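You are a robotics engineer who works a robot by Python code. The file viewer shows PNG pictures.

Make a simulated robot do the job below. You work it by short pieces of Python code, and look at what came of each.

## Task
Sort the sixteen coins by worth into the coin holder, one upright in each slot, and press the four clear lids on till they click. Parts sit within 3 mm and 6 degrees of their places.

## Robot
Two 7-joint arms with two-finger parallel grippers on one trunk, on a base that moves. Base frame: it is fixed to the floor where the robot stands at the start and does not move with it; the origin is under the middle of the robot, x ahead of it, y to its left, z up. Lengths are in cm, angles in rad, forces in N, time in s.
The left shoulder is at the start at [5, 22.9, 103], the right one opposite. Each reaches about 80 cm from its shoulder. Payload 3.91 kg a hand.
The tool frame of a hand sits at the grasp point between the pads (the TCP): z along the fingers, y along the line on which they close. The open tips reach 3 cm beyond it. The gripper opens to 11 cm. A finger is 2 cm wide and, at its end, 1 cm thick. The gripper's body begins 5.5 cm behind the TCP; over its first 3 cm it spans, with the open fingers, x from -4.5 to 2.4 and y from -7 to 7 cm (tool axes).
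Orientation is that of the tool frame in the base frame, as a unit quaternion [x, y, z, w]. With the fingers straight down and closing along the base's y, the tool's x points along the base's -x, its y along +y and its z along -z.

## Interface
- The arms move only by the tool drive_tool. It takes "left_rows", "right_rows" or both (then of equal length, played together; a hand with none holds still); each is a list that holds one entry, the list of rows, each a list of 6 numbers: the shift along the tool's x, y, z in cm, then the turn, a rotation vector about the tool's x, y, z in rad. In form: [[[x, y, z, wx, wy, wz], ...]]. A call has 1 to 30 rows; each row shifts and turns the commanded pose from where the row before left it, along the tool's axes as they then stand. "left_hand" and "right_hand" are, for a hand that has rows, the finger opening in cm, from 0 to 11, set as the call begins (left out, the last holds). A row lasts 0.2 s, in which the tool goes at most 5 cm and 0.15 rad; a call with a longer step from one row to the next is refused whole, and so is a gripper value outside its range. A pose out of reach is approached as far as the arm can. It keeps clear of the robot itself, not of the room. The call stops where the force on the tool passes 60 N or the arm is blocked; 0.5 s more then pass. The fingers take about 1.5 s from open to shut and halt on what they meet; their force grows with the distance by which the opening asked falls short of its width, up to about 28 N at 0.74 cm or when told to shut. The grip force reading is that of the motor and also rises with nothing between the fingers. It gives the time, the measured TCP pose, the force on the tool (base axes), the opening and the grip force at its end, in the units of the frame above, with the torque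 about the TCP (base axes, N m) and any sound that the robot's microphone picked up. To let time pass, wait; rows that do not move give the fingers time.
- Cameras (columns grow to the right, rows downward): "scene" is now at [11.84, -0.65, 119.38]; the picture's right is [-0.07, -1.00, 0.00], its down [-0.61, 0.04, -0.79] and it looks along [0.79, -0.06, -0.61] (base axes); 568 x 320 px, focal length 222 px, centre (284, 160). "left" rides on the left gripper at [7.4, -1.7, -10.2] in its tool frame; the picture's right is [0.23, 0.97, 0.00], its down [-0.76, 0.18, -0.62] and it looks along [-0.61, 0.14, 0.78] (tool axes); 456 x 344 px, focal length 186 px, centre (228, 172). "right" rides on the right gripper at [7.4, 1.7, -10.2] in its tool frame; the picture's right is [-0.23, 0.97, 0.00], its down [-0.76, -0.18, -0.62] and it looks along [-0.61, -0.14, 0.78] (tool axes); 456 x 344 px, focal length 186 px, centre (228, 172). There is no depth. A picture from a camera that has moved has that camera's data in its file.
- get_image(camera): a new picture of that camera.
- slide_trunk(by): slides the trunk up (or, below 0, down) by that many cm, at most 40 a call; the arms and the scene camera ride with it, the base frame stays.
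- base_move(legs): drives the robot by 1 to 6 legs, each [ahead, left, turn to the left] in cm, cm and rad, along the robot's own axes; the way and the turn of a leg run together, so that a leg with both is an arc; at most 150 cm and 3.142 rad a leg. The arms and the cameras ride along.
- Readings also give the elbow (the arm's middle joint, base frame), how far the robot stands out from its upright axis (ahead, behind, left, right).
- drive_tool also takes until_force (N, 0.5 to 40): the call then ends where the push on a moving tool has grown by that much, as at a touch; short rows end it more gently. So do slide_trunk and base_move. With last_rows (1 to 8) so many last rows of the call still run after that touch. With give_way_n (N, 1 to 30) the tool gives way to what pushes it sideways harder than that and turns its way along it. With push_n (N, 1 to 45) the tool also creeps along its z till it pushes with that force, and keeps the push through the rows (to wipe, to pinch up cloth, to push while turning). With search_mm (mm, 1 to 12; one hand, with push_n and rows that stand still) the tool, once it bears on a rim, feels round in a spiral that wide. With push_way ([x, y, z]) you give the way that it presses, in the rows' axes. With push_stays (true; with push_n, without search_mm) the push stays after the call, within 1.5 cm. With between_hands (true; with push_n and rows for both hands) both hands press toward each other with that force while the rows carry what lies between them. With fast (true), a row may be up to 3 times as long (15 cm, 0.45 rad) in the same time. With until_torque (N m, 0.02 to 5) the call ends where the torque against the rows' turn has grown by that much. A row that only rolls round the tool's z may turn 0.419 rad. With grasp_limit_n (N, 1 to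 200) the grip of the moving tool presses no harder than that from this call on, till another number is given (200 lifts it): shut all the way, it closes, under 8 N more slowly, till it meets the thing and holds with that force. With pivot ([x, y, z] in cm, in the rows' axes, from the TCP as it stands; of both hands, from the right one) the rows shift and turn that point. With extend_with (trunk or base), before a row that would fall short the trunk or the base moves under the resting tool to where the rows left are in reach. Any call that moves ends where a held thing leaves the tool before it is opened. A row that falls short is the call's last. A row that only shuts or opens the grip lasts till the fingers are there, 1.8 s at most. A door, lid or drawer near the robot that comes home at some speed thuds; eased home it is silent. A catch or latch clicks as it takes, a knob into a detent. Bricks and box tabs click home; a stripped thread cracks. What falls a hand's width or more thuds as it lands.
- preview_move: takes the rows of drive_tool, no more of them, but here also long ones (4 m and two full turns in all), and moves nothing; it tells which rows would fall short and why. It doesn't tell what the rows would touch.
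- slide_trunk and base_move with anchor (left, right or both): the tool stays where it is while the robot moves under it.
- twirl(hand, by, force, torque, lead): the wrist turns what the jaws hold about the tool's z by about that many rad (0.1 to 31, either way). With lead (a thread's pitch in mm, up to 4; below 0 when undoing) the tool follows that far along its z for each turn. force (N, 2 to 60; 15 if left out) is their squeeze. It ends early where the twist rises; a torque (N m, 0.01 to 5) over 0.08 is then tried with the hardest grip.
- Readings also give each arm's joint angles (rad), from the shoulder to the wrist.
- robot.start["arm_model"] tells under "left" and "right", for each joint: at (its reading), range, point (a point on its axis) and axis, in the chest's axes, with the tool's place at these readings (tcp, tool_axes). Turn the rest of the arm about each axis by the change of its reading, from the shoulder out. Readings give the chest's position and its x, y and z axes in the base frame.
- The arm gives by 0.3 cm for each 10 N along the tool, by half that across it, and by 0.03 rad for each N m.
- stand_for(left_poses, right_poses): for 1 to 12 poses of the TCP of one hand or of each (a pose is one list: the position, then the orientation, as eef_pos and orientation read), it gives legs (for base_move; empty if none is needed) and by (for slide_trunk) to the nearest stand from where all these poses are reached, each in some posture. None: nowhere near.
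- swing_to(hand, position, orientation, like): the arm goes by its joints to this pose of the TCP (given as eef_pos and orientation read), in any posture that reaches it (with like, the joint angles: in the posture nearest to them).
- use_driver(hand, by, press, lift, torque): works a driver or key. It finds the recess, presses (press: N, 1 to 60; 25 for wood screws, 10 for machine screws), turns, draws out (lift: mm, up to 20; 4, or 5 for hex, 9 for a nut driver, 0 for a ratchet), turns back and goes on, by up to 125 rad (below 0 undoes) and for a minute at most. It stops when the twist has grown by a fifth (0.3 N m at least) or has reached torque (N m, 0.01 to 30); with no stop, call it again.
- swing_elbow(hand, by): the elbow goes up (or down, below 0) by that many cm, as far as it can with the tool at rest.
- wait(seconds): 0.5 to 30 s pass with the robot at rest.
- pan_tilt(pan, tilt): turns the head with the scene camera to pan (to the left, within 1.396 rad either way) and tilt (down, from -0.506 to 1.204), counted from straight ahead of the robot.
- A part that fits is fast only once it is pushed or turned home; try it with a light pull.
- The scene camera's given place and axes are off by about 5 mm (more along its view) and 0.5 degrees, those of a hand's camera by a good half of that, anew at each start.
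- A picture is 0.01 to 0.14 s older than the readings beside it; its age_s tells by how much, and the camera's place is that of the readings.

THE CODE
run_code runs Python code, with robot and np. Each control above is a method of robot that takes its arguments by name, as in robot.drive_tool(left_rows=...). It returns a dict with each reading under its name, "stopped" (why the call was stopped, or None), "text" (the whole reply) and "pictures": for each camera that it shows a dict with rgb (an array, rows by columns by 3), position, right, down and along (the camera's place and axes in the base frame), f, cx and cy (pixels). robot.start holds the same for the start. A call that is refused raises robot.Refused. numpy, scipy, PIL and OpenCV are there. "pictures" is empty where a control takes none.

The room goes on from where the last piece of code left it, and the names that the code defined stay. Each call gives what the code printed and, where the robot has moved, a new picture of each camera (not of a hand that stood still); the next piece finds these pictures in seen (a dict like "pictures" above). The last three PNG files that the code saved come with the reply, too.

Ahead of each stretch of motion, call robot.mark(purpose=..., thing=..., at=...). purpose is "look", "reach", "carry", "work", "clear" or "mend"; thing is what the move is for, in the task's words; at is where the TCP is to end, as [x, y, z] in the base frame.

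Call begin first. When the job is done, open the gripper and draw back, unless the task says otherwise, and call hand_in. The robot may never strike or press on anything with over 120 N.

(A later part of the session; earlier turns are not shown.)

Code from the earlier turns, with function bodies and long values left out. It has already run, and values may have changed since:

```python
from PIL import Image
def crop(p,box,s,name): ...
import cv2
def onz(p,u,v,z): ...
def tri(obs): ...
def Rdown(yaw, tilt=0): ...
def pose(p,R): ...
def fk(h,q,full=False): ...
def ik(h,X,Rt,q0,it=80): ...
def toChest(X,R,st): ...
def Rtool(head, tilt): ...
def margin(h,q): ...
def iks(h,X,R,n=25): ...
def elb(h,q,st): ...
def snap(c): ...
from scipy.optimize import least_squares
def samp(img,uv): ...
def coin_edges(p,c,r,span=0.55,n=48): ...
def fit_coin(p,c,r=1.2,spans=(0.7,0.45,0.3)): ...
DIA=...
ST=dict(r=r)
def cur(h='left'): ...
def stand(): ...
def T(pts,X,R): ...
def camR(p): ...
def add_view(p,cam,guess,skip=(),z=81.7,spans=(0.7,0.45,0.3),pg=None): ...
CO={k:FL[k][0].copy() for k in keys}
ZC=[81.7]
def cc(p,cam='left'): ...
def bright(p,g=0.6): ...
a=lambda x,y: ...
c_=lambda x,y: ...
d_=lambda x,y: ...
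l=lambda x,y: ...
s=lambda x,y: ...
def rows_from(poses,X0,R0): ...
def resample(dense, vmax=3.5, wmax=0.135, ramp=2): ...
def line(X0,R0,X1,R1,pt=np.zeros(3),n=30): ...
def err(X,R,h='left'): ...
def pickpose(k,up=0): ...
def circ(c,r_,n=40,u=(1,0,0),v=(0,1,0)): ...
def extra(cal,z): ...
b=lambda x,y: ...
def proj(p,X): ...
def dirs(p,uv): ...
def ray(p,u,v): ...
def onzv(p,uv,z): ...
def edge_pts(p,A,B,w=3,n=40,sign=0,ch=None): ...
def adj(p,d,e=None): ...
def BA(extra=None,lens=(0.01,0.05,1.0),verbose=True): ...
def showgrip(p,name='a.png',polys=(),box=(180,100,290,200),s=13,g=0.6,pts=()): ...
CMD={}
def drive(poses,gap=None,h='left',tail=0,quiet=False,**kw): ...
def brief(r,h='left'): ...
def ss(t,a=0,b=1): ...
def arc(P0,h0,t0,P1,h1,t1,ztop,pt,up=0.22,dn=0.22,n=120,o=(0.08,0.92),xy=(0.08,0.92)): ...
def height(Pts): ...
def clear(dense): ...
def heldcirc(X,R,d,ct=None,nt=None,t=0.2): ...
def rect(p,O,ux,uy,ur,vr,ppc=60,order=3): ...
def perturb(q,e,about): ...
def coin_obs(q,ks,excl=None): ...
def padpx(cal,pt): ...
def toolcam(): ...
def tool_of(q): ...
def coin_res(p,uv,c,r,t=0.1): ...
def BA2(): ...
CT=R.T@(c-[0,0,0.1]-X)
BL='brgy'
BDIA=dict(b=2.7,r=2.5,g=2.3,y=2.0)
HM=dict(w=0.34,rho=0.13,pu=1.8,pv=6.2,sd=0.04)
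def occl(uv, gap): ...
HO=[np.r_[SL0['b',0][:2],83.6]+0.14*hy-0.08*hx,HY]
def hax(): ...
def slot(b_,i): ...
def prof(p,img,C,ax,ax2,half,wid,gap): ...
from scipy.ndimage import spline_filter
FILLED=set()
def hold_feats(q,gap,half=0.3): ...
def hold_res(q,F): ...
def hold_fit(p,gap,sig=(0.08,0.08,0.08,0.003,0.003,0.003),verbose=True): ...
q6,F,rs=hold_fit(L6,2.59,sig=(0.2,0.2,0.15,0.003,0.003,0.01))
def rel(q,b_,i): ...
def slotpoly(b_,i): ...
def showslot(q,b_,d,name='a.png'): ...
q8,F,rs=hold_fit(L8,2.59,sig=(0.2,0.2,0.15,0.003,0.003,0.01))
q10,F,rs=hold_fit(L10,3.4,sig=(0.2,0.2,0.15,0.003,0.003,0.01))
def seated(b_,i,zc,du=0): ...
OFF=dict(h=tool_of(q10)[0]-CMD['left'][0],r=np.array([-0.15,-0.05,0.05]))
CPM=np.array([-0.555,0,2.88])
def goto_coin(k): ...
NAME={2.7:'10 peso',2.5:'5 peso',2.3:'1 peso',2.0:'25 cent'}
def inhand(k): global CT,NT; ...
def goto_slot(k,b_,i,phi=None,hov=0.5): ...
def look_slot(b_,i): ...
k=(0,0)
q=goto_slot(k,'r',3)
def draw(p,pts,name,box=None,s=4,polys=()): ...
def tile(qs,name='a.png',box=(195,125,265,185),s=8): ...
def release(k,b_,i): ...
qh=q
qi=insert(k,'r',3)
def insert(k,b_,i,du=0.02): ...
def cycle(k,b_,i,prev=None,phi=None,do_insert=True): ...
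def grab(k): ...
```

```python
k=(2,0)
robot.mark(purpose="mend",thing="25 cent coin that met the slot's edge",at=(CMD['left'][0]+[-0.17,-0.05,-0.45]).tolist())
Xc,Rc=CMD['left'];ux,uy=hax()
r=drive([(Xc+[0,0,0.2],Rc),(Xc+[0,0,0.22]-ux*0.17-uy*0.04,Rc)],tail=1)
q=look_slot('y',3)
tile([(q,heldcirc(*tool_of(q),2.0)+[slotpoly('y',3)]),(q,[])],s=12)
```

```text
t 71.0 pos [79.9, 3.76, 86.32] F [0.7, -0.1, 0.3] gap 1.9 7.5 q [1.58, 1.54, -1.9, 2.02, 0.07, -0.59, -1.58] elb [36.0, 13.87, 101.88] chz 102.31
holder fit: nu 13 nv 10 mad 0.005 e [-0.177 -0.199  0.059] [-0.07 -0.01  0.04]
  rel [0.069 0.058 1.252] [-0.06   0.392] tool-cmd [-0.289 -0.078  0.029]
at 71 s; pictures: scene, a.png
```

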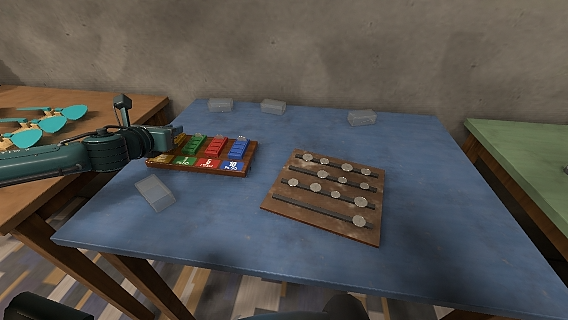

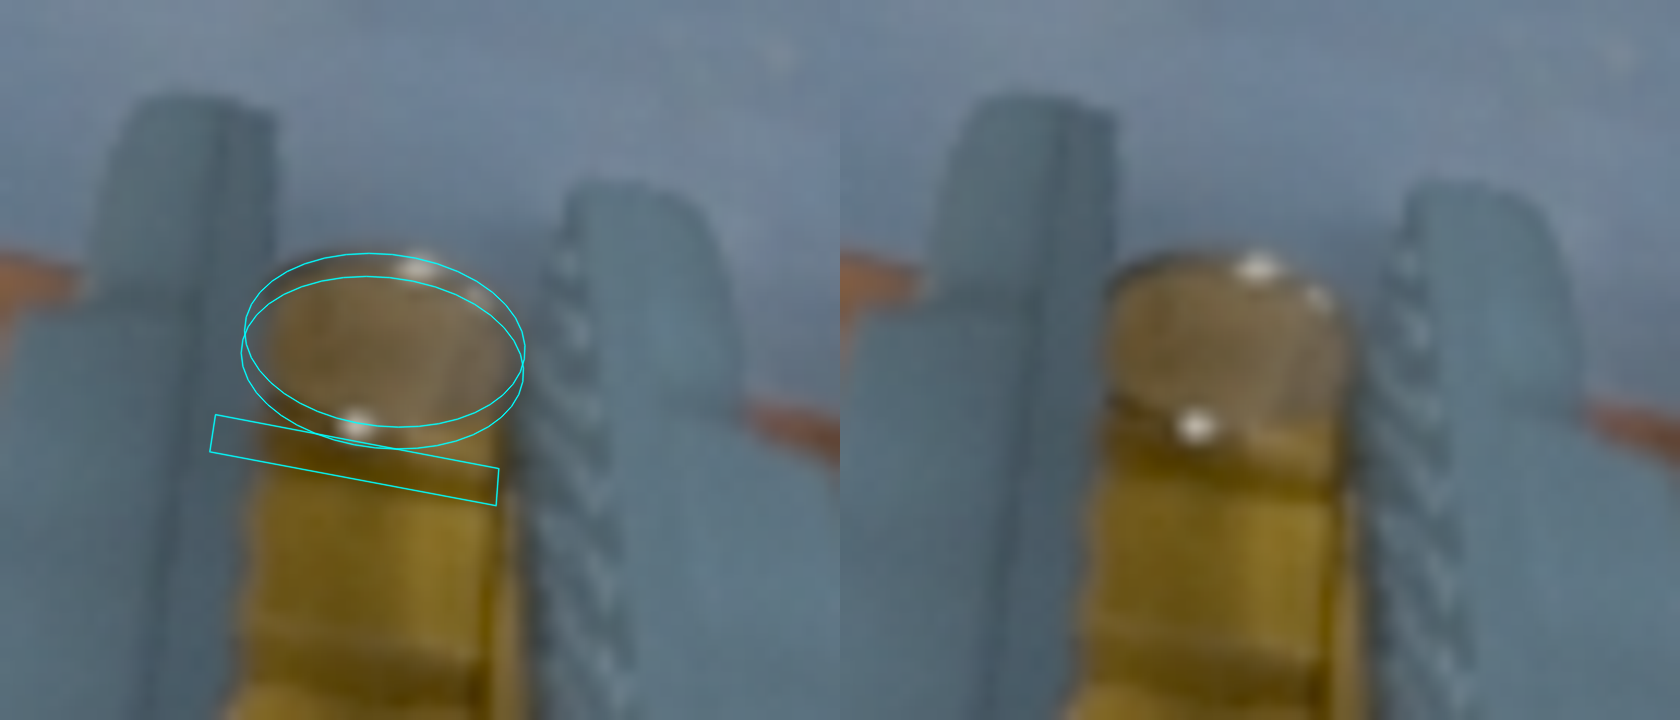

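```python
def insert(k,b_,i,du=0.0,tol=0.05):
    ux,uy=hax();rad=DIA[k]/2
    for it in range(4):
        q,d,a,F,rs=ST['sl'];Xc,Rc=CMD['left'];hb=d[2]-rad
        assert abs(d[0])<0.35 and abs(d[1])<0.45,d
        if hb<0.24 and abs(d[0]-du)<tol+(0.015 if it>1 else 0) and abs(d[1])<0.15: break
        dl=-ux*(d[0]-du)*0.8-uy*d[1]*0.8;dz=max(0,hb-0.12) if it==0 else np.clip(hb-0.08,0,0.06)
        r=drive([(Xc+dl*0.7+[0,0,-dz*0.5],Rc),(Xc+dl+[0,0,-dz],Rc)],tail=1,quiet=True)
        look_slot(b_,i)
    else: raise RuntimeError('not aligned')
    X,R=tool_of(q);OFF['h']=0.6*OFF['h']+0.4*(X-Xc)
    H=T([-1,0,3],X,R)[2]-HO[0][2]-0.03;dl=-ux*(d[0]-du)*0.5-uy*d[1]*0.6
    n=int(np.ceil(H/0.17));zs=np.linspace(0,H,n+1)[1:]
    r=drive([(Xc+dl+[0,0,-z],Rc) for j,z in enumerate(zs)],until_force=2.5,tail=1)
    q=look_slot(b_,i);print('  corner over top',(T([-1,0,3],*tool_of(q))[2]-HO[0][2]).round(2),'depth',(rad-ST['sl'][1][2]).round(2))
    return q
robot.mark(purpose="carry",thing="25 cent coin to its slot",at=(CMD['left'][0]+[-0.05,0,-0.7]).tolist())
qi=insert(k,'y',3)
tile([(qi,heldcirc(*tool_of(qi),2.0)+[slotpoly('y',3)]),(qi,[])],s=12)
```

```text
holder fit: nu 15 nv 10 mad 0.005 e [-0.116 -0.143  0.051] [ 0.05  0.06 -0.07]
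  rel [-0.026 -0.053  1.117] [-0.049  0.368] tool-cmd [-0.321 -0.148  0.025]
t 72.9 pos [79.85, 3.79, 85.69] F [0.0, -0.2, -1.0] gap 1.9 7.3 q [1.57, 1.53, -1.91, 2.02, 0.03, -0.59, -1.55] elb [36.44, 13.77, 101.4] chz 102.31
holder fit: nu 13 nv 8 mad 0.003 e [-0.156 -0.028  0.027] [-0.05  0.08  0.02]
  rel [0.016 0.043 0.573] [-0.027  0.431] tool-cmd [-0.298 -0.082  0.09 ]
  corner over top 0.09 depth 0.43
at 73 s; pictures: scene, left, a.png
```

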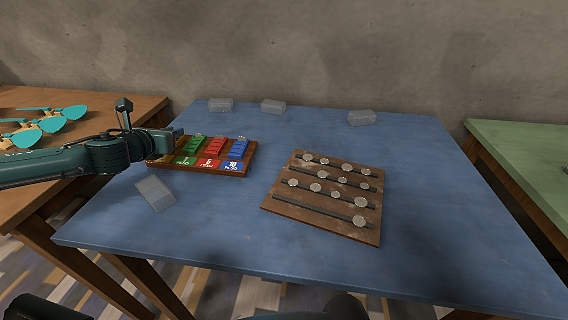

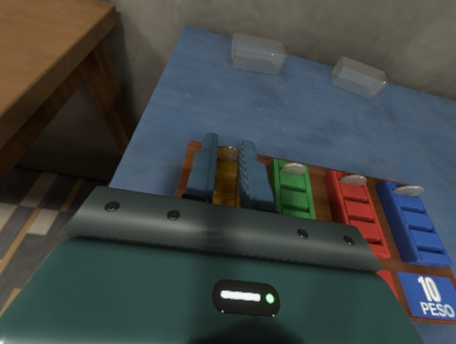

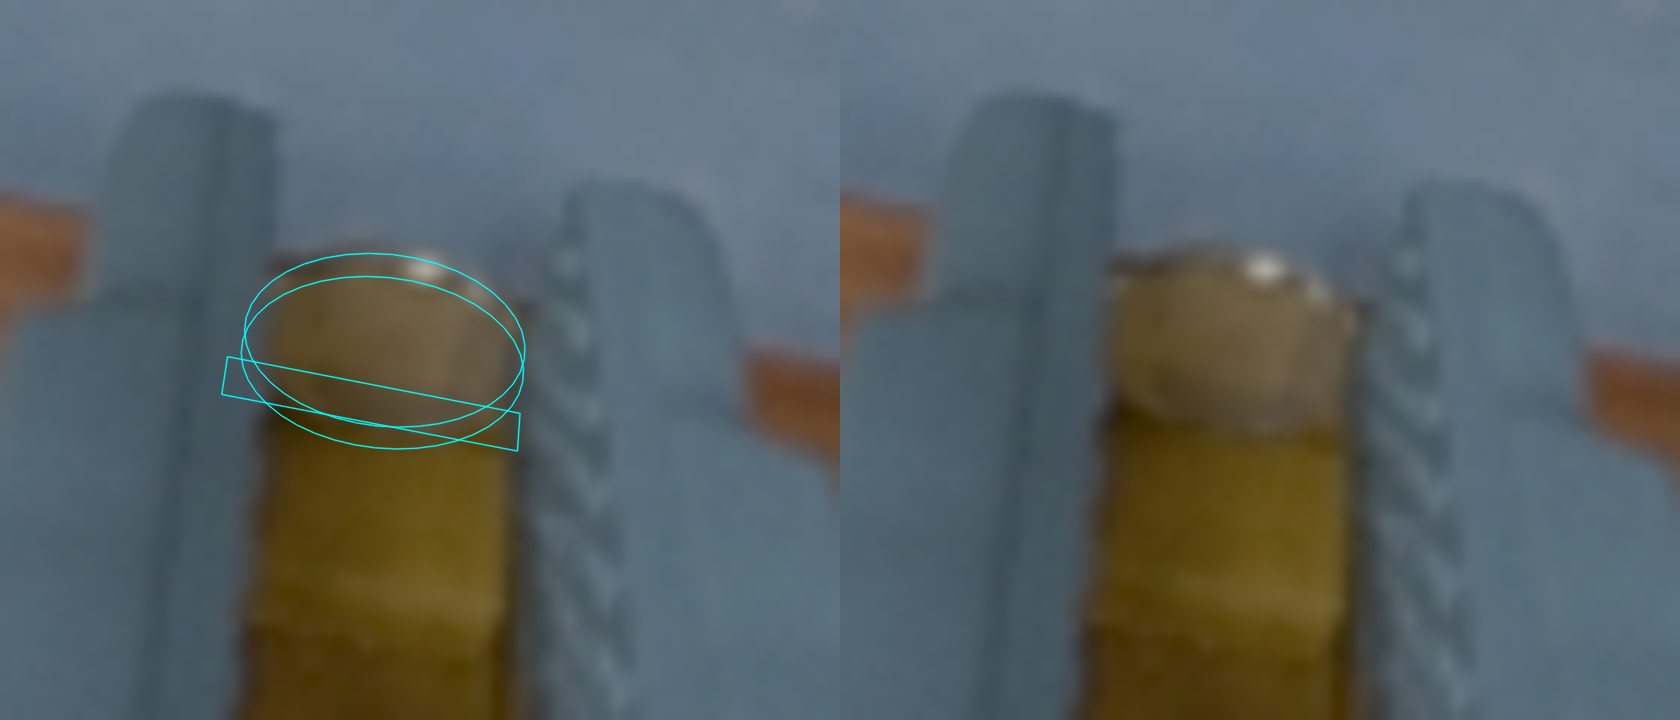

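```python
HV=[(q6,2.59),(q8,2.59),(q10,3.4),(qh,2.41),(q,1.9),(qi,1.9)]
def look_slot(b_,i):
    p=snap('left');q,F,rs=hold_fit(p,ST['r']['left_finger_gap'],sig=(0.15,0.15,0.12,0.003,0.003,0.005),verbose=False)
    d,a=rel(q,b_,i);print('  rel',d,a.round(1),'nu/nv',sum(f_[0]=='u' for f_ in F),sum(f_[0]=='v' for f_ in F),'mad %.3f'%np.median(np.abs(rs)),'tool-cmd',(tool_of(q)[0]-CMD['left'][0]).round(2),'vs pic',(q['position']-cc(p)['position']).round(2))
    ST['sl']=(q,d,a,F,rs);HV.append((q,ST['r']['left_finger_gap']));return q
OFF['h']=np.array([-0.29,-0.15,0.07])
cycle((1,3),'b',2,prev=((2,0),'y',3))
```

```text
hover (1, 3) fit [0.029 0.098] d 2.68 m 0.015 tool-cmd [-0.048  0.073 -0.016]
  to go [-0.06  -0.077 -1.931] [-0.07  -0.085 -1.886]
t 79.8 pos [72.83, -44.62, 83.95] F [-0.7, 0.2, -0.1] gap 3.4 0.1 q [1.46, 0.29, -1.45, 1.6, 1.6, -1.34, -0.41] elb [63.22, -9.91, 99.27] chz 102.5
   ["stopped in row 8 (left hand): the force on the tool changed by as much as was asked; the commanded pose now lies on the row's line, as far along as the tool got"]
  touched True corner 80.84 ct [-0.619  0.017  2.907] d 2.61 gap 2.63 7.6
  CT [-0.503 -0.007  2.726] model plane -2.52 d2 0.56
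t 85.1 pos [80.12, -14.91, 86.83] F [-0.1, 0.5, 0.3] gap 2.63 6.9 q [1.74, 1.01, -2.12, 2.22, 0.07, -1.23, -1.29] elb [51.08, 8.29, 104.54] chz 102.49
  rel [ 0.063 -0.016  1.86 ] [-0.3 -0.2] nu/nv 14 15 mad 0.003 tool-cmd [-0.23 -0.16  0.07] vs pic [-0.06 -0.06 -0.  ]
  rel [0.026 0.101 1.462] [-0.1 -0.1] nu/nv 12 14 mad 0.004 tool-cmd [-0.23 -0.06  0.07] vs pic [-0.18 -0.18  0.11]
t 87.5 pos [80.16, -14.96, 85.58] F [0.1, 0.5, 0.4] gap 2.63 6.8 q [1.71, 1.0, -2.13, 2.22, 0.04, -1.24, -1.26] elb [50.82, 7.94, 104.06] chz 102.5
  rel [-0.055 -0.008  0.655] [-0.2 -0.2] nu/nv 14 13 mad 0.004 tool-cmd [-0.29 -0.11  0.13] vs pic [ 0.01 -0.16  0.08]
  corner over top 0.1 depth 0.69
at 88 s; pictures: scene, left, a.png
```

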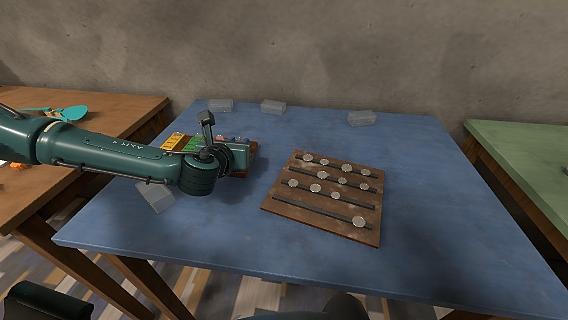

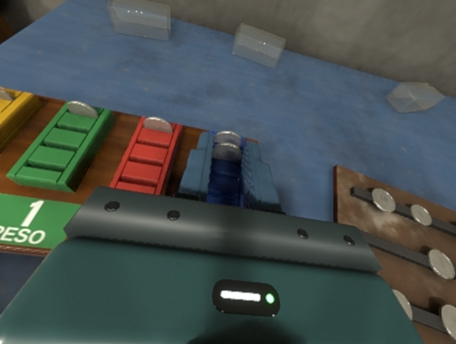

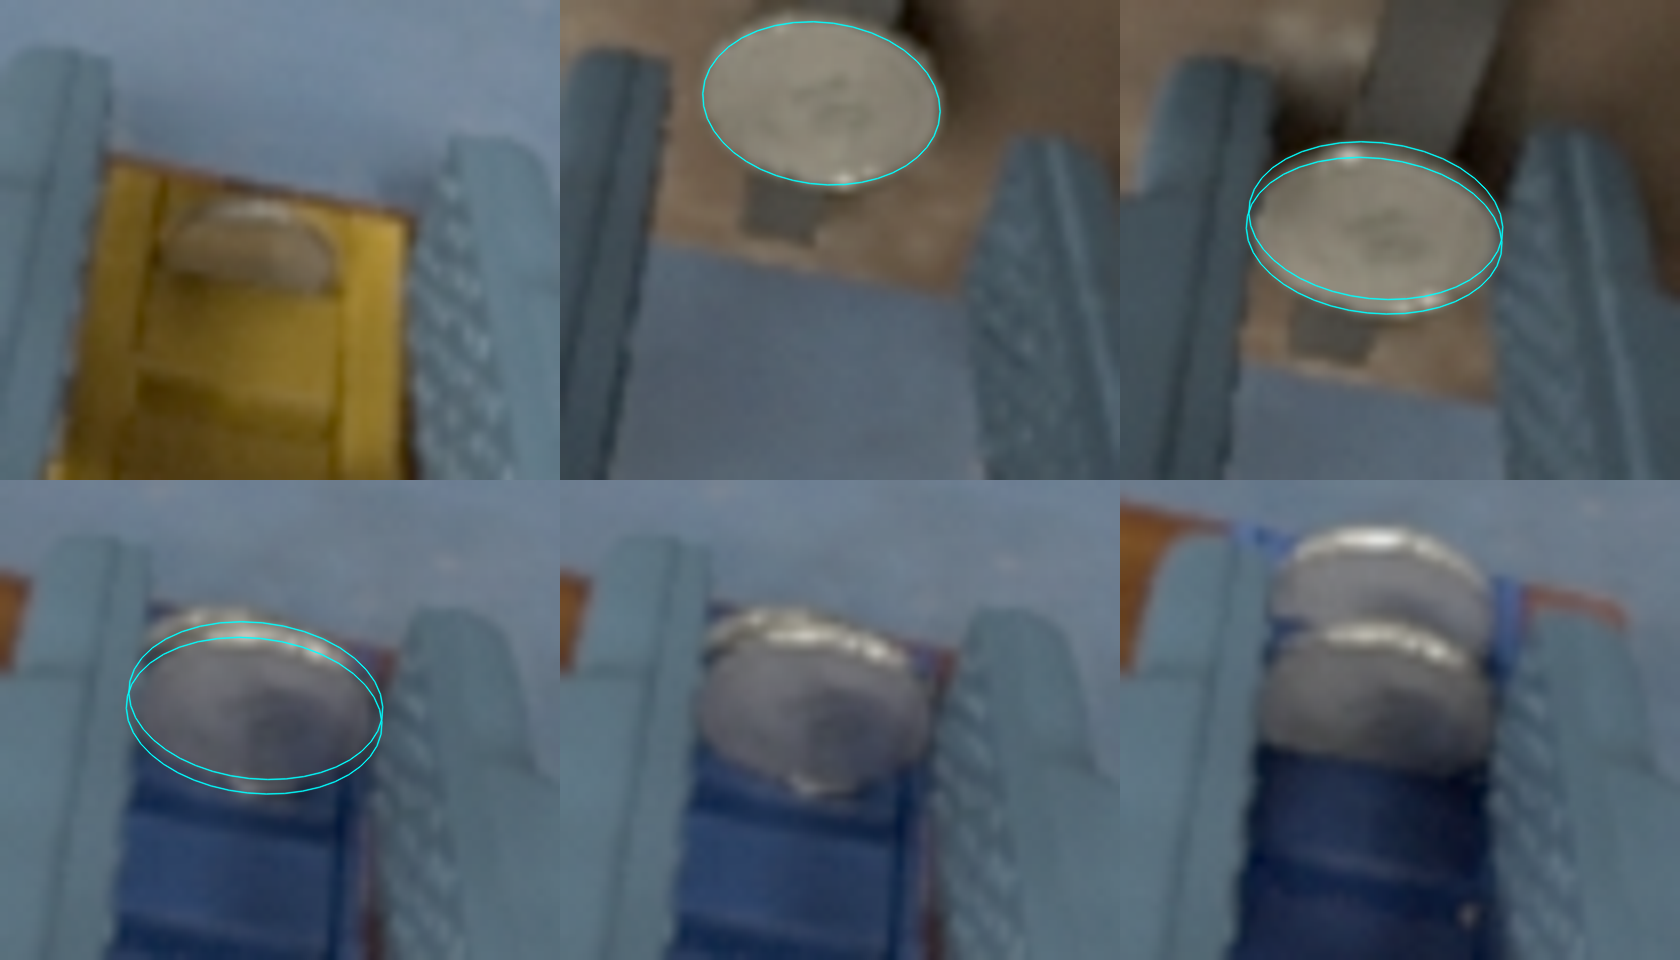

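```python
cycle((0,3),'r',2,prev=((1,3),'b',2))
```

```text
hover (0, 3) fit [-0.137 -0.153] d 2.50 m 0.015 tool-cmd [-0.231 -0.113  0.204]
  to go [ 0.008 -0.009 -2.091] [-0.01  -0.084 -2.148]
t 94.2 pos [67.91, -44.32, 83.96] F [0.1, 0.7, 0.8] gap 3.42 0.2 q [1.49, 0.34, -1.5, 1.8, 1.59, -1.3, -0.25] elb [62.98, -8.53, 100.1] chz 102.47
   ["stopped in row 7 (left hand): the force on the tool changed by as much as was asked; the commanded pose now lies on the row's line, as far along as the tool got"]
  touched True corner 80.94 ct [-0.66   0.052  3.018] d 2.40 gap 2.42 7.3
  CT [-0.457  0.009  2.698] model plane -2.614 d2 0.61
t 99.7 pos [79.27, -8.82, 86.65] F [0.0, 0.3, 0.4] gap 2.42 7.6 q [1.71, 1.24, -2.09, 2.22, 0.0, -1.04, -1.37] elb [44.93, 11.84, 103.47] chz 102.9
  rel [-0.128 -0.013  1.699] [0.2 0.2] nu/nv 13 16 mad 0.005 tool-cmd [-0.39 -0.15  0.02] vs pic [-0.07 -0.17  0.16]
  rel [-0.003  0.041  1.34 ] [0.2 0.2] nu/nv 12 15 mad 0.003 tool-cmd [-0.37 -0.1  -0.01] vs pic [-0.24 -0.1   0.06]
t 101.8 pos [79.43, -8.68, 85.61] F [-0.7, 0.4, 0.4] gap 2.42 7.2 q [1.68, 1.24, -2.1, 2.21, -0.03, -1.04, -1.35] elb [44.9, 11.35, 103.28] chz 102.9
  rel [0.338 0.051 0.73 ] [-0.   0.2] nu/nv 0 14 mad 0.008 tool-cmd [-0.04 -0.02  0.08] vs pic [ 0.01 -0.06  0.06]
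  corner over top 0.12 depth 0.52
at 102 s; pictures: scene, left, a.png
```

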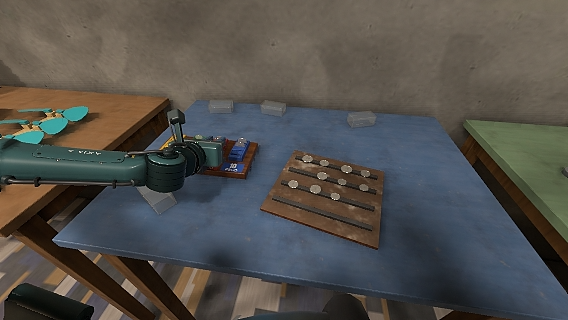

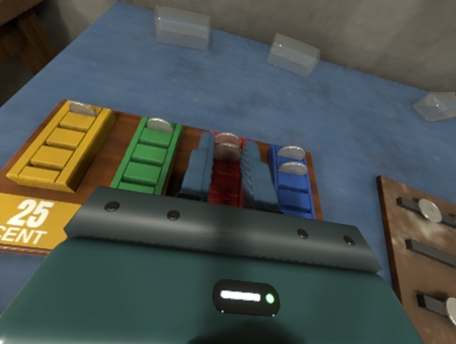

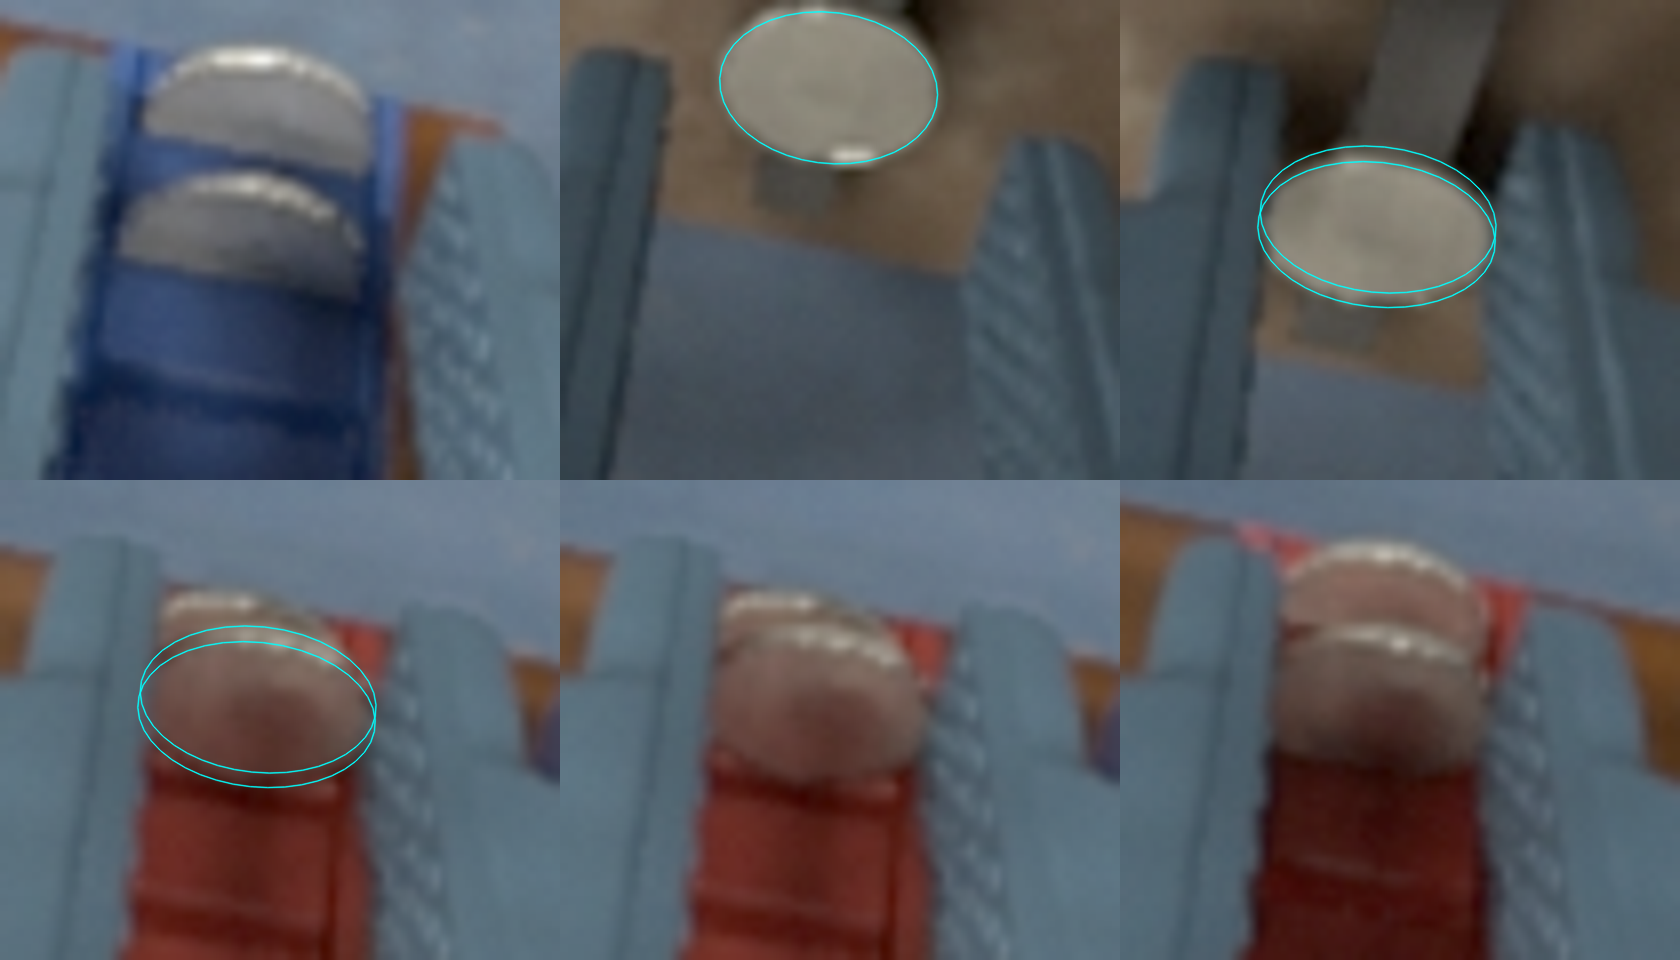

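```python
SH=np.array([0.13,0.08,-0.03]);HO[0]=HO[0]+SH;OFF['h']=OFF['h']+SH
def shifted(q,d): q=dict(q);q['position']=q['position']+d;return q
HV=[(shifted(q_,SH),g_) for q_,g_ in HV]
def hold_fit(p,gap,sig=(0.1,0.1,0.1,0.003,0.003,0.004),verbose=True,corrected=False):
    q0=p if corrected else cc(p);about=tool_of(q0)[0];best=None;ux,uy=hax()
    for du in(0,-0.22,0.22):
        e=np.r_[ux*du,0,0,0];q=perturb(q0,e,about)
        for it in range(3):
            F=hold_feats(q,gap,0.32 if it==0 else 0.26)
            def f(e):
                rs=hold_res(perturb(q0,e,about),F)/0.02
                return np.r_[np.sign(rs)*np.sqrt(2*np.log1p(rs**2/2)),e/np.array(sig)]
            e=least_squares(f,e,x_scale=np.array(sig)).x;q=perturb(q0,e,about)
        rs=hold_res(q,F);sc=(np.abs(rs)<0.03).sum()
        if best is None or sc>best[0]: best=(sc,q,F,rs,e)
        if sum(f_[0][0]=='u' and abs(r_)<0.03 for f_,r_ in zip(F,rs))>=8: break
    sc,q,F,rs,e=best
    if verbose: print('holder fit: n',len(F),'inl',sc,'mad %.3f'%np.median(np.abs(rs)),'e',e[:3],np.degrees(e[3:]).round(2))
    return q,F,rs
ql=HV.pop()[0];q,F,rs=hold_fit(ql,2.42,corrected=True);print(rel(q,'r',2));HV.append((q,2.42))
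ux,uy=hax()
a1=rect(q,HO[0]-[0,0,1.5],ux,uy,(-6.5,9),(-5,24),55)[0]
qy=HV[5][0];a2=rect(qy,HO[0]-[0,0,1.5],ux,uy,(-6.5,0),(-5,24),55)[0]
Image.fromarray((255*(np.vstack([a1,a2])/255)**0.75).astype(np.uint8)).save('a.png')
```

```text
holder fit: n 29 inl 28 mad 0.004 e [-0.333 -0.036 -0.023] [0.   0.09 0.21]
(array([0.   , 0.063, 0.704]), array([0.186, 0.271]))
at 102 s; pictures: a.png
```

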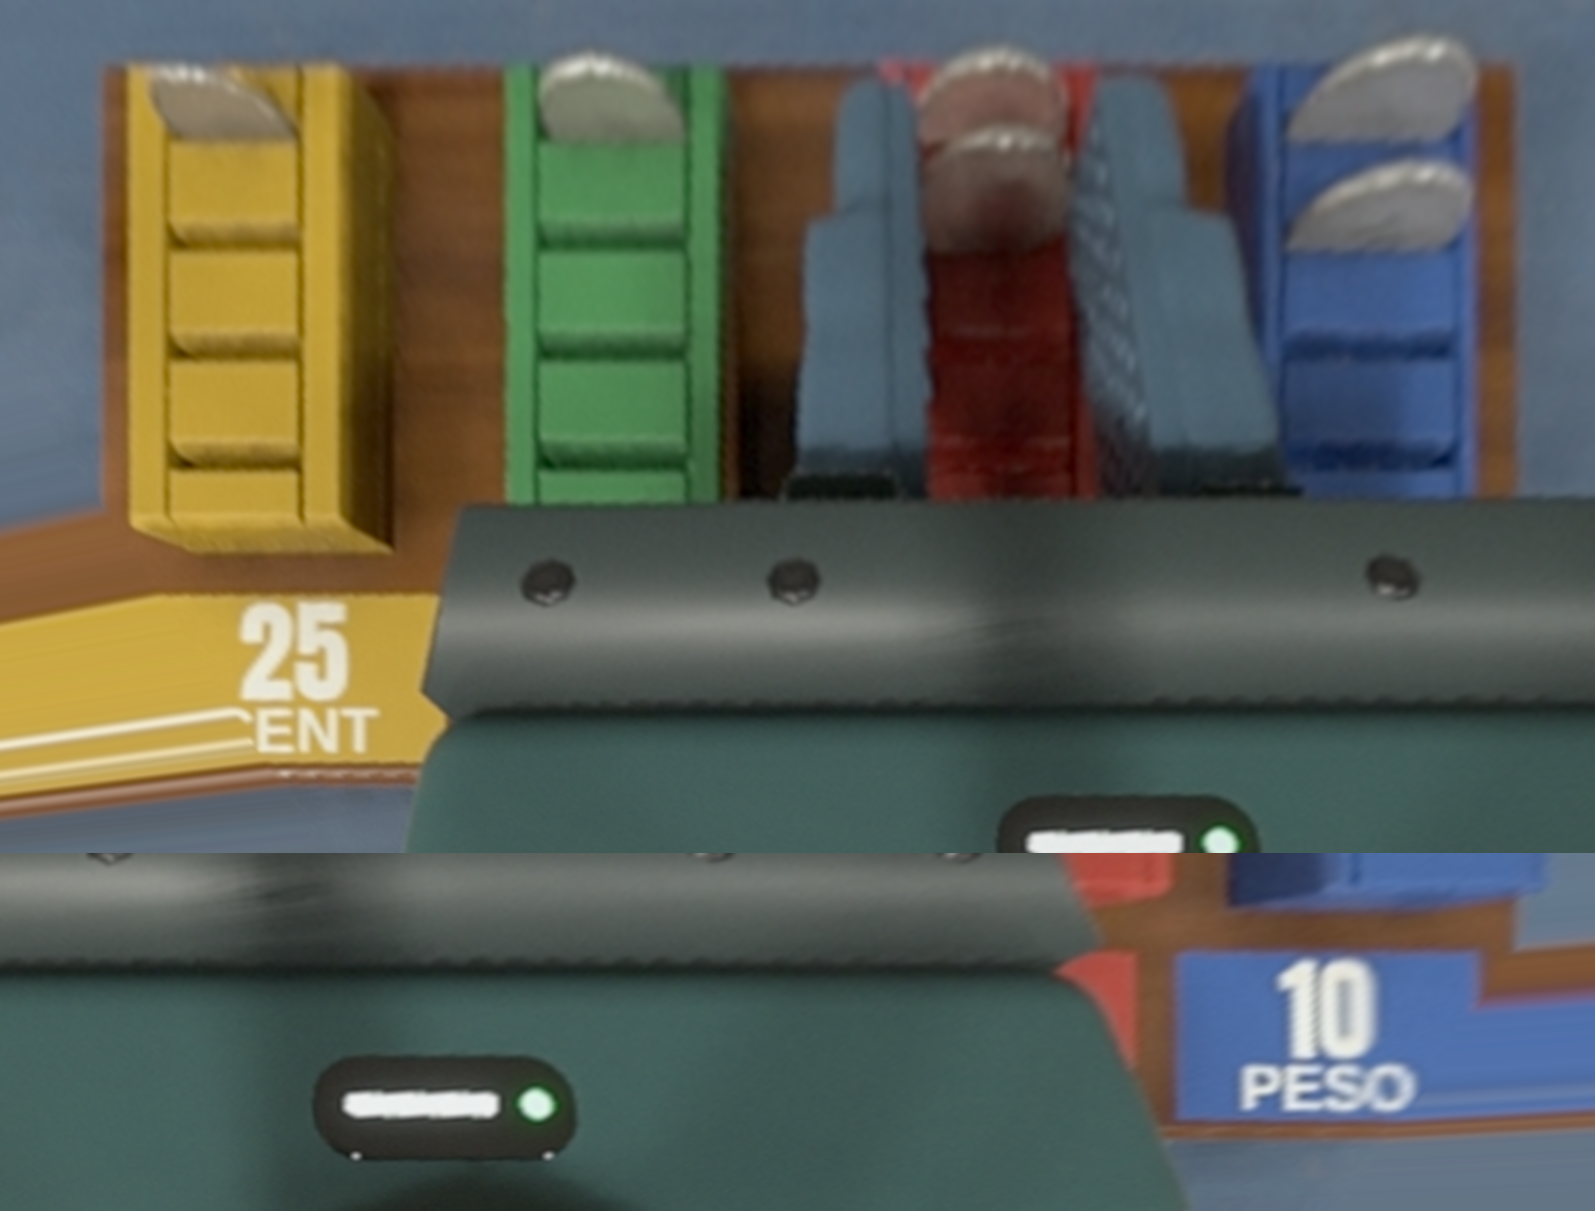

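```python
def coin_hides(q,Pts):
    ux,uy=hax();o=q['position'];Pts=Pts.reshape(-1,3);hid=np.zeros(len(Pts),bool)
    for (b_,i) in FILLED:
        C=slot(b_,i)+[0,0,0.05]
        for du in(-0.15,0.15):
            t=((C+ux*du-o)@ux)/((Pts-o)@ux);X=o+(Pts-o)*t[:,None]
            hid|=(t<1)&(t>0)&(np.hypot((X-C)@uy,X[:,2]-C[2])<BDIA[b_]/2+0.08)&(((Pts-C)@ux)>0.45)
    return hid
HM['fo']=0.0
def hold_feats(q,gap,half=0.3):
    ux,uy=hax();F=[];rgb=q['rgb'].astype(float)
    for j,b_ in enumerate(BL):
        img=spline_filter(dict(b=rgb[...,2],r=rgb[...,0],g=rgb[...,1],y=rgb[...,:2].mean(-1))[b_]);d=BDIA[b_]
        chro=spline_filter(dict(b=-rgb[...,0],r=-rgb[...,1],g=-rgb[...,0],y=-rgb[...,2])[b_])
        for i in range(4):
            C=slot(b_,i);al=np.arctan2((C-q['position'])@ux,(q['position']-C)[2]);off=-HM['w']/2+HM['rho']*(1-np.cos(al)-np.sin(al))/np.cos(al)
            fl=(b_,i) in FILLED
            for dv in((-0.55,0.55) if fl else(-0.45,0.45)):
                C1=C+ux*off+uy*dv;hf=min(half,0.24) if fl else half
                if coin_hides(q,np.array([C1-ux*(hf-0.08)+uy*a_ for a_ in(-0.25,0,0.25)])).any(): continue
                s_,I=prof(q,chro if fl else img,C1,ux,uy,hf,0.22 if fl else 0.3,gap)
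                if s_ is None: continue
                G=-np.gradient(I);m=np.argmax(G);ww=np.clip(G-0.5*G[m],0,None)*(np.abs(s_-s_[m])<0.12)
                if 2<m<len(s_)-3 and I[max(0,m-6)]-I[min(len(I)-1,m+6)]>(12 if fl else 0.1*I.max()): F.append(('u',b_,i,'f' if fl else 'e',proj(q,C1+ux*(ww@s_/ww.sum()-(HM['fo'] if fl else 0)))))
            if i<3:
                for sg in(-1,1):
                    Cs=C+ux*0.9+uy*sg*(d+0.2)/2-[0,0,HM['sd']]
                    if coin_hides(q,np.array([Cs+ux*a_+uy*c_ for a_ in(-0.3,0.3) for c_ in(-0.15,0.15)])).any(): continue
                    s_,I=prof(q,img,Cs,uy,ux,half-0.05,0.35,gap)
                    if s_ is None: continue
                    m=np.argmin(I[3:-3])+3;base=min(I[:m].max(),I[m:].max());dep=base-I[m]
                    if dep>0.06*base:
                        ww=np.clip(base-0.5*dep-I,0,None)*(np.abs(s_-s_[m])<0.1);F.append(('v',b_,i,sg,proj(q,Cs+uy*(ww@s_/ww.sum()))))
        for sg in(-1,1):
            Cs=slot(b_,0)-ux*0.68+uy*sg*(d+0.2)/2-[0,0,HM['sd']];s_,I=prof(q,img,Cs,uy,ux,half-0.05,0.2,gap)
            if s_ is None: continue
            m=np.argmin(I[3:-3])+3;base=min(I[:m].max(),I[m:].max());dep=base-I[m]
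            if dep>0.06*base:
                ww=np.clip(base-0.5*dep-I,0,None)*(np.abs(s_-s_[m])<0.1);F.append(('v',b_,0,sg,proj(q,Cs+uy*(ww@s_/ww.sum()))))
    return F
for q_,g_ in HV[-3:]:
    F=hold_feats(q_,g_,0.26);rs=hold_res(q_,F)
    print([(f_[1],f_[2],round(float(r_),3)) for f_,r_ in zip(F,rs) if f_[3]=='f'],len(F),np.median(np.abs(rs)))
```

```text
[('b', 2, 0.058), ('b', 3, 0.032), ('b', 3, 0.047), ('g', 3, 0.084), ('g', 3, 0.052), ('y', 3, 0.169), ('y', 3, 0.159)] 38 0.007160101661650112
[('b', 2, 0.041), ('b', 2, 0.033), ('b', 3, 0.029), ('b', 3, 0.034), ('g', 3, 0.067), ('g', 3, 0.075), ('y', 3, 0.162), ('y', 3, 0.13)] 37 0.004340980291493324
[('b', 2, 0.027), ('b', 2, 0.033), ('b', 3, 0.018), ('b', 3, 0.018), ('g', 3, 0.064), ('g', 3, 0.043), ('y', 3, 0.159), ('y', 3, 0.134)] 39 0.005003770871937041
at 102 s; pictures: none, as the robot has not moved
```

```python
_hf_old=hold_feats
HM.update(zL=-1.4,uL=-1.835,wL=2.75,uN=-4.87)
def cedge(q,C,ax,ax2,half,wid,gap):
    s_=np.linspace(-half,half,int(half*100)+1);t_=np.linspace(-wid,wid,9)
    uv=proj(q,C+s_[:,None,None]*ax+t_[None,:,None]*ax2)
    if occl(uv,gap).any(): return None
    I=np.stack([samp(q['rgb'][...,c].astype(float),uv).mean(1) for c in range(3)],-1)
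    a_,b_=I[:3].mean(0),I[-3:].mean(0);dv=b_-a_
    if np.linalg.norm(dv)<25: return None
    t=(I-a_)@dv/(dv@dv);G=np.gradient(t);m=np.argmax(G)
    if not 4<m<len(s_)-5: return None
    ww=np.clip(G-0.4*G[m],0,None)*(np.abs(s_-s_[m])<0.14)
    return proj(q,C+ax*(ww@s_/ww.sum()))
def label_feats(q,gap,half=0.3):
    ux,uy=hax();F=[]
    for b_ in BL:
        C=slot(b_,0)+[0,0,HM['zL']]
        for dv in(-2.1,-1.45,1.45,2.1):
            uv=cedge(q,C+ux*HM['uL']+uy*dv,ux,uy,half,0.28,gap)
            if uv is not None: F.append(('uL',b_,0,dv,uv))
        for sg in(-1,1):
            for u_ in(-2.4,-3.3,-4.2):
                uv=cedge(q,C+ux*u_+uy*sg*HM['wL'],uy,ux,half,0.35,gap)
                if uv is not None: F.append(('vL',b_,0,sg,uv))
    return F
def hold_feats(q,gap,half=0.3): return [f_ for f_ in _hf_old(q,gap,half) if f_[3]!='f']+label_feats(q,gap,half)
_hr_old=hold_res
def hold_res(q,F):
    ux,uy=hax();out=[]
    for f_ in F:
        kind,b_,i,a_,uv=f_
        if len(kind)==1: out.append(_hr_old(q,[f_])[0]);continue
        C=slot(b_,0);d=onzv(q,uv,C[2]+HM['zL'])-C
        out.append(d@ux-HM['uL'] if kind=='uL' else d@uy-a_*HM['wL'])
    return np.array(out)
def cal_labels():
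    LF=[(q_,label_feats(q_,g_)) for q_,g_ in HV]
    def f(x):
        HM.update(zL=x[0],uL=x[1],wL=x[2]);return np.concatenate([hold_res(q_,F_) for q_,F_ in LF if F_])
    s_=least_squares(f,[HM['zL'],HM['uL'],HM['wL']],loss='cauchy',f_scale=0.02);f(s_.x);print(s_.x,len(s_.fun),np.median(np.abs(s_.fun)))
    for q_,F_ in LF[-12:]:
        if F_: print([(f_[0][0]+f_[1],round(float(r_),2)) for f_,r_ in zip(F_,hold_res(q_,F_))])
cal_labels()
```

```text
[-1.588 -1.779  3.041] 25 0.009649274321266388
[('ug', -0.01)]
[('ug', -0.02)]
[('ug', 0.0)]
[('uy', -0.04)]
[('ub', -0.0), ('ub', -0.01), ('ub', 0.01), ('vb', -0.0)]
[('ub', 0.0), ('ub', 0.0), ('ub', 0.01), ('ub', 0.01)]
[('ug', 0.01), ('ug', 0.01)]
[('ug', 0.01), ('ug', 0.01)]
[('ug', 0.02), ('ug', 0.02)]
[('uy', -0.01), ('uy', -0.01)]
[('uy', -0.01), ('uy', -0.01), ('uy', -0.01)]
[('uy', -0.01), ('uy', -0.01)]
at 102 s; pictures: none, as the robot has not moved
```

```python
HM.update(zL=-1.4,uL=-1.835,wL=2.75);USEL=[False]
def hold_feats(q,gap,half=0.3): return [f_ for f_ in _hf_old(q,gap,half) if f_[3]!='f']+(label_feats(q,gap,half) if USEL[0] else [])
def look_slot(b_,i):
    p=snap('left');q,F,rs=hold_fit(p,ST['r']['left_finger_gap'],verbose=False)
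    nu=sum(f_[0][0]=='u' and abs(r_)<0.035 for f_,r_ in zip(F,rs));nv=sum(f_[0][0]=='v' and abs(r_)<0.035 for f_,r_ in zip(F,rs))
    d,a=rel(q,b_,i);print('  rel',d,a.round(1),'nu/nv',nu,nv,len(F),'mad %.3f'%np.median(np.abs(rs)),'tool-cmd',(tool_of(q)[0]-CMD['left'][0]).round(2),'vs pic',(q['position']-cc(p)['position']).round(2))
    ST['sl']=(q,d,a,F,rs);assert nu>=4 and nv>=5;HV.append((q,ST['r']['left_finger_gap']));return q
cycle((1,0),'g',2,prev=((0,3),'r',2))
```

```text
hover (1, 0) fit [-0.016  0.074] d 2.24 m 0.021 tool-cmd [-0.183  0.008 -0.025]
  to go [ 0.015 -0.021 -1.915] [ 0.017 -0.005 -1.86 ]
t 108.8 pos [74.62, -29.63, 83.96] F [-0.2, -0.6, 0.4] gap 3.39 0.0 q [1.54, 0.7, -1.56, 1.73, 1.76, -1.3, -0.7] elb [58.36, 1.22, 102.08] chz 102.94
   ["stopped in row 8 (left hand): the force on the tool changed by as much as was asked; the commanded pose now lies on the row's line, as far along as the tool got"]
  touched True corner 80.82 ct [-0.661  0.044  2.894] d 2.18 gap 2.2 7.4
  CT [-0.567  0.024  2.748] model plane -2.495 d2 0.49
t 114.4 pos [78.63, -2.54, 86.56] F [0.1, -1.5, 0.0] gap 2.2 7.2 q [1.61, 1.44, -1.98, 2.17, -0.01, -0.82, -1.48] elb [38.73, 13.4, 102.44] chz 103.14
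  rel [-0.063  0.092  1.512] [-0.   0.2] nu/nv 9 12 21 mad 0.006 tool-cmd [-0.25  0.05 -0.12] vs pic [-0.12  0.03  0.05]
  rel [-0.048 -0.023  1.418] [-0.   0.2] nu/nv 10 12 22 mad 0.007 tool-cmd [-0.27  0.    0.02] vs pic [-0.02  0.02  0.04]
  rel [0.087 0.026 1.303] [0.  0.2] nu/nv 7 12 20 mad 0.006 tool-cmd [-0.18  0.04 -0.03] vs pic [ 0.01  0.02 -0.07]
  rel [-0.01   0.026  1.297] [0.  0.3] nu/nv 9 12 22 mad 0.005 tool-cmd [-0.21  0.06  0.03] vs pic [-0.    0.07  0.11]
t 117.9 pos [78.65, -2.62, 85.55] F [-0.4, 0.0, 0.8] gap 2.2 7.1 q [1.58, 1.43, -1.99, 2.16, -0.05, -0.83, -1.44] elb [39.09, 13.3, 101.9] chz 103.14
  rel [-0.102 -0.091  0.533] [0.  0.2] nu/nv 13 13 26 mad 0.008 tool-cmd [-0.3  -0.05  0.03] vs pic [-0.15  0.02  0.03]
  corner over top 0.04 depth 0.62
at 118 s; pictures: scene, left, a.png
```

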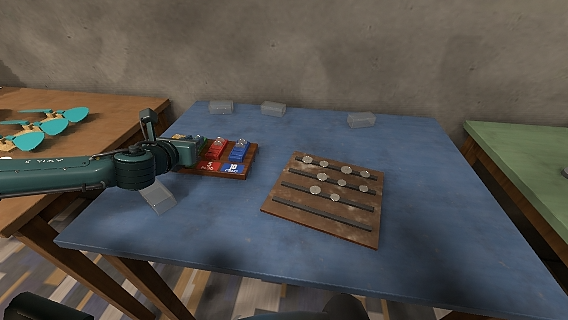

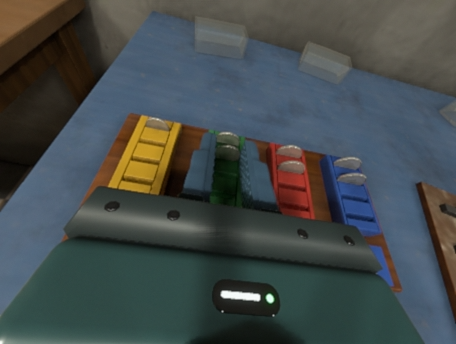

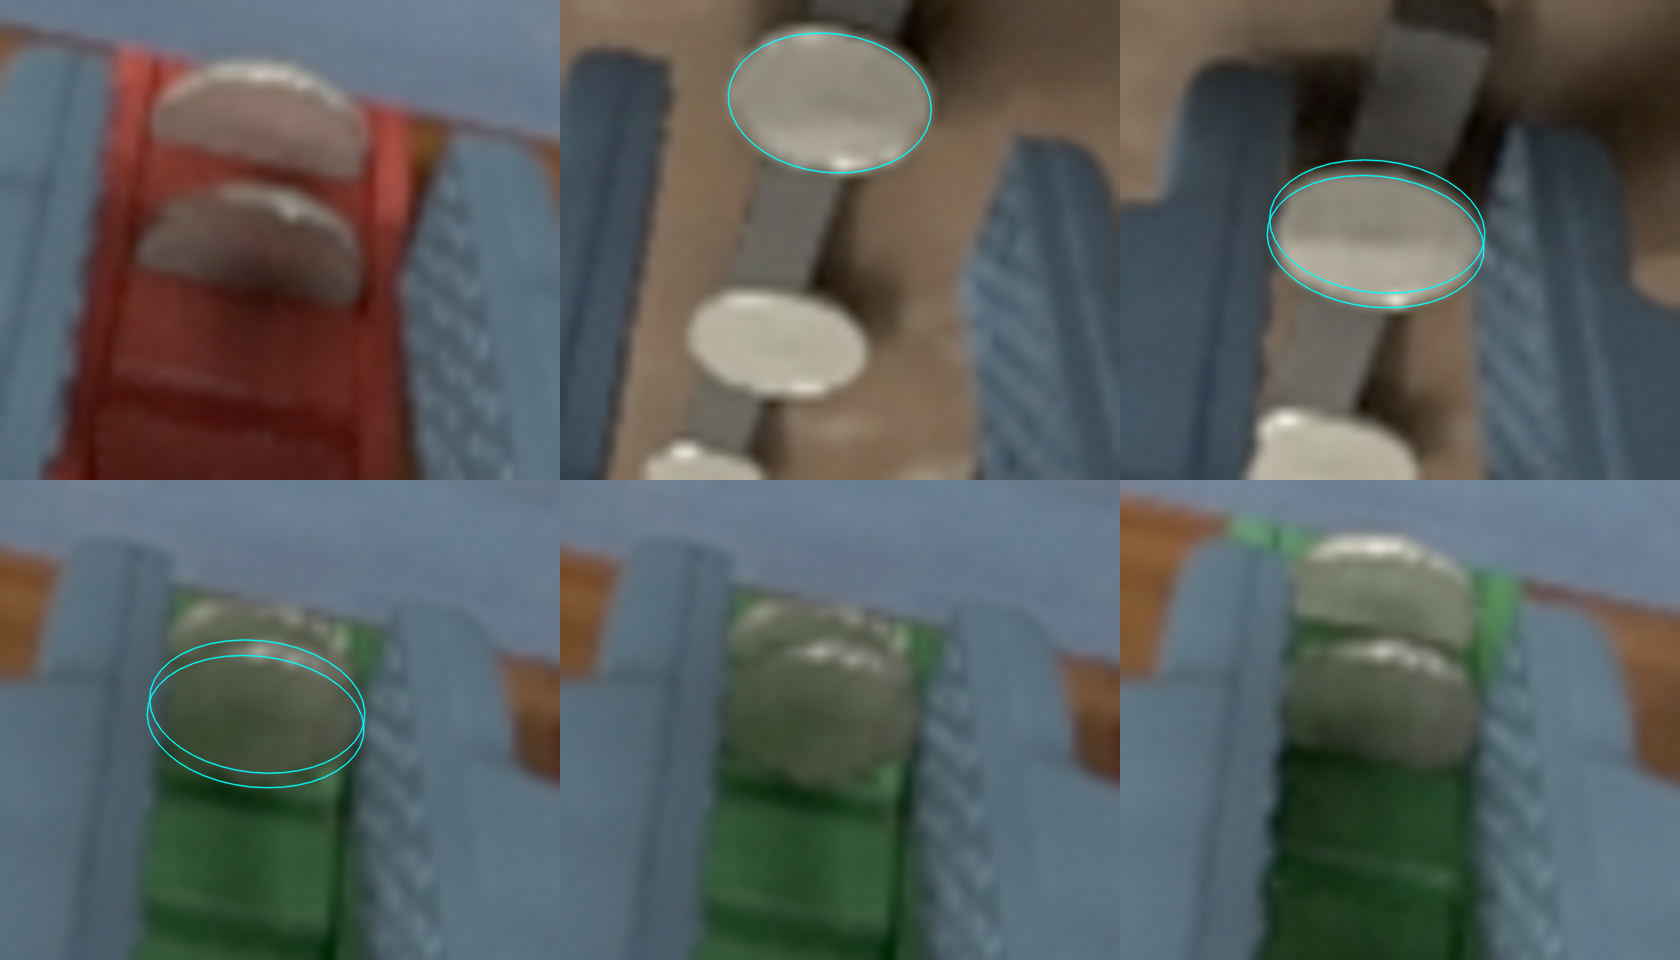

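```python
insert.__defaults__=(-0.015,0.058)
OFF['h']=np.array([-0.25,-0.04,0.02])
cycle((1,2),'y',2,prev=((1,0),'g',2))
```

```text
hover (1, 2) fit [-0.077  0.043] d 1.93 m 0.020 tool-cmd [-0.241  0.022 -0.12 ]
  to go [ 0.016 -0.02  -1.893] [ 0.01  -0.012 -1.826]
t 124.9 pos [73.45, -39.29, 83.94] F [-1.2, -0.1, -0.2] gap 3.4 0.0 q [1.47, 0.44, -1.49, 1.67, 1.66, -1.31, -0.49] elb [61.87, -5.61, 100.52] chz 103.23
   ["stopped in row 9 (left hand): the force on the tool changed by as much as was asked; the commanded pose now lies on the row's line, as far along as the tool got"]
  touched True corner 80.87 ct [-0.639  0.041  2.95 ] d 1.87 gap 1.87 8.5
  CT [-0.512  0.014  2.752] model plane -2.553 d2 0.54
t 130.9 pos [78.03, 3.48, 86.48] F [0.0, 0.5, 0.2] gap 1.87 7.8 q [1.54, 1.57, -1.91, 2.08, -0.02, -0.61, -1.52] elb [35.16, 13.81, 102.48] chz 103.45
  rel [ 0.027 -0.083  1.48 ] [0.1 0.3] nu/nv 8 12 20 mad 0.003 tool-cmd [-0.2  -0.13  0.01] vs pic [-0.03 -0.02  0.01]
  rel [0.019 0.119 1.126] [0.  0.4] nu/nv 11 10 22 mad 0.007 tool-cmd [-0.19  0.01  0.02] vs pic [-0.06 -0.04 -0.07]
t 132.9 pos [77.99, 3.67, 85.6] F [-0.3, 0.7, 0.3] gap 1.87 8.0 q [1.52, 1.57, -1.92, 2.07, -0.07, -0.61, -1.47] elb [34.87, 13.74, 102.61] chz 103.45
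  rel [-0.029 -0.002  0.591] [0.1 0.3] nu/nv 11 10 21 mad 0.002 tool-cmd [-0.22 -0.04  0.04] vs pic [ 0.02 -0.01 -0.05]
  corner over top 0.05 depth 0.41
at 133 s; pictures: scene, left, a.png
```

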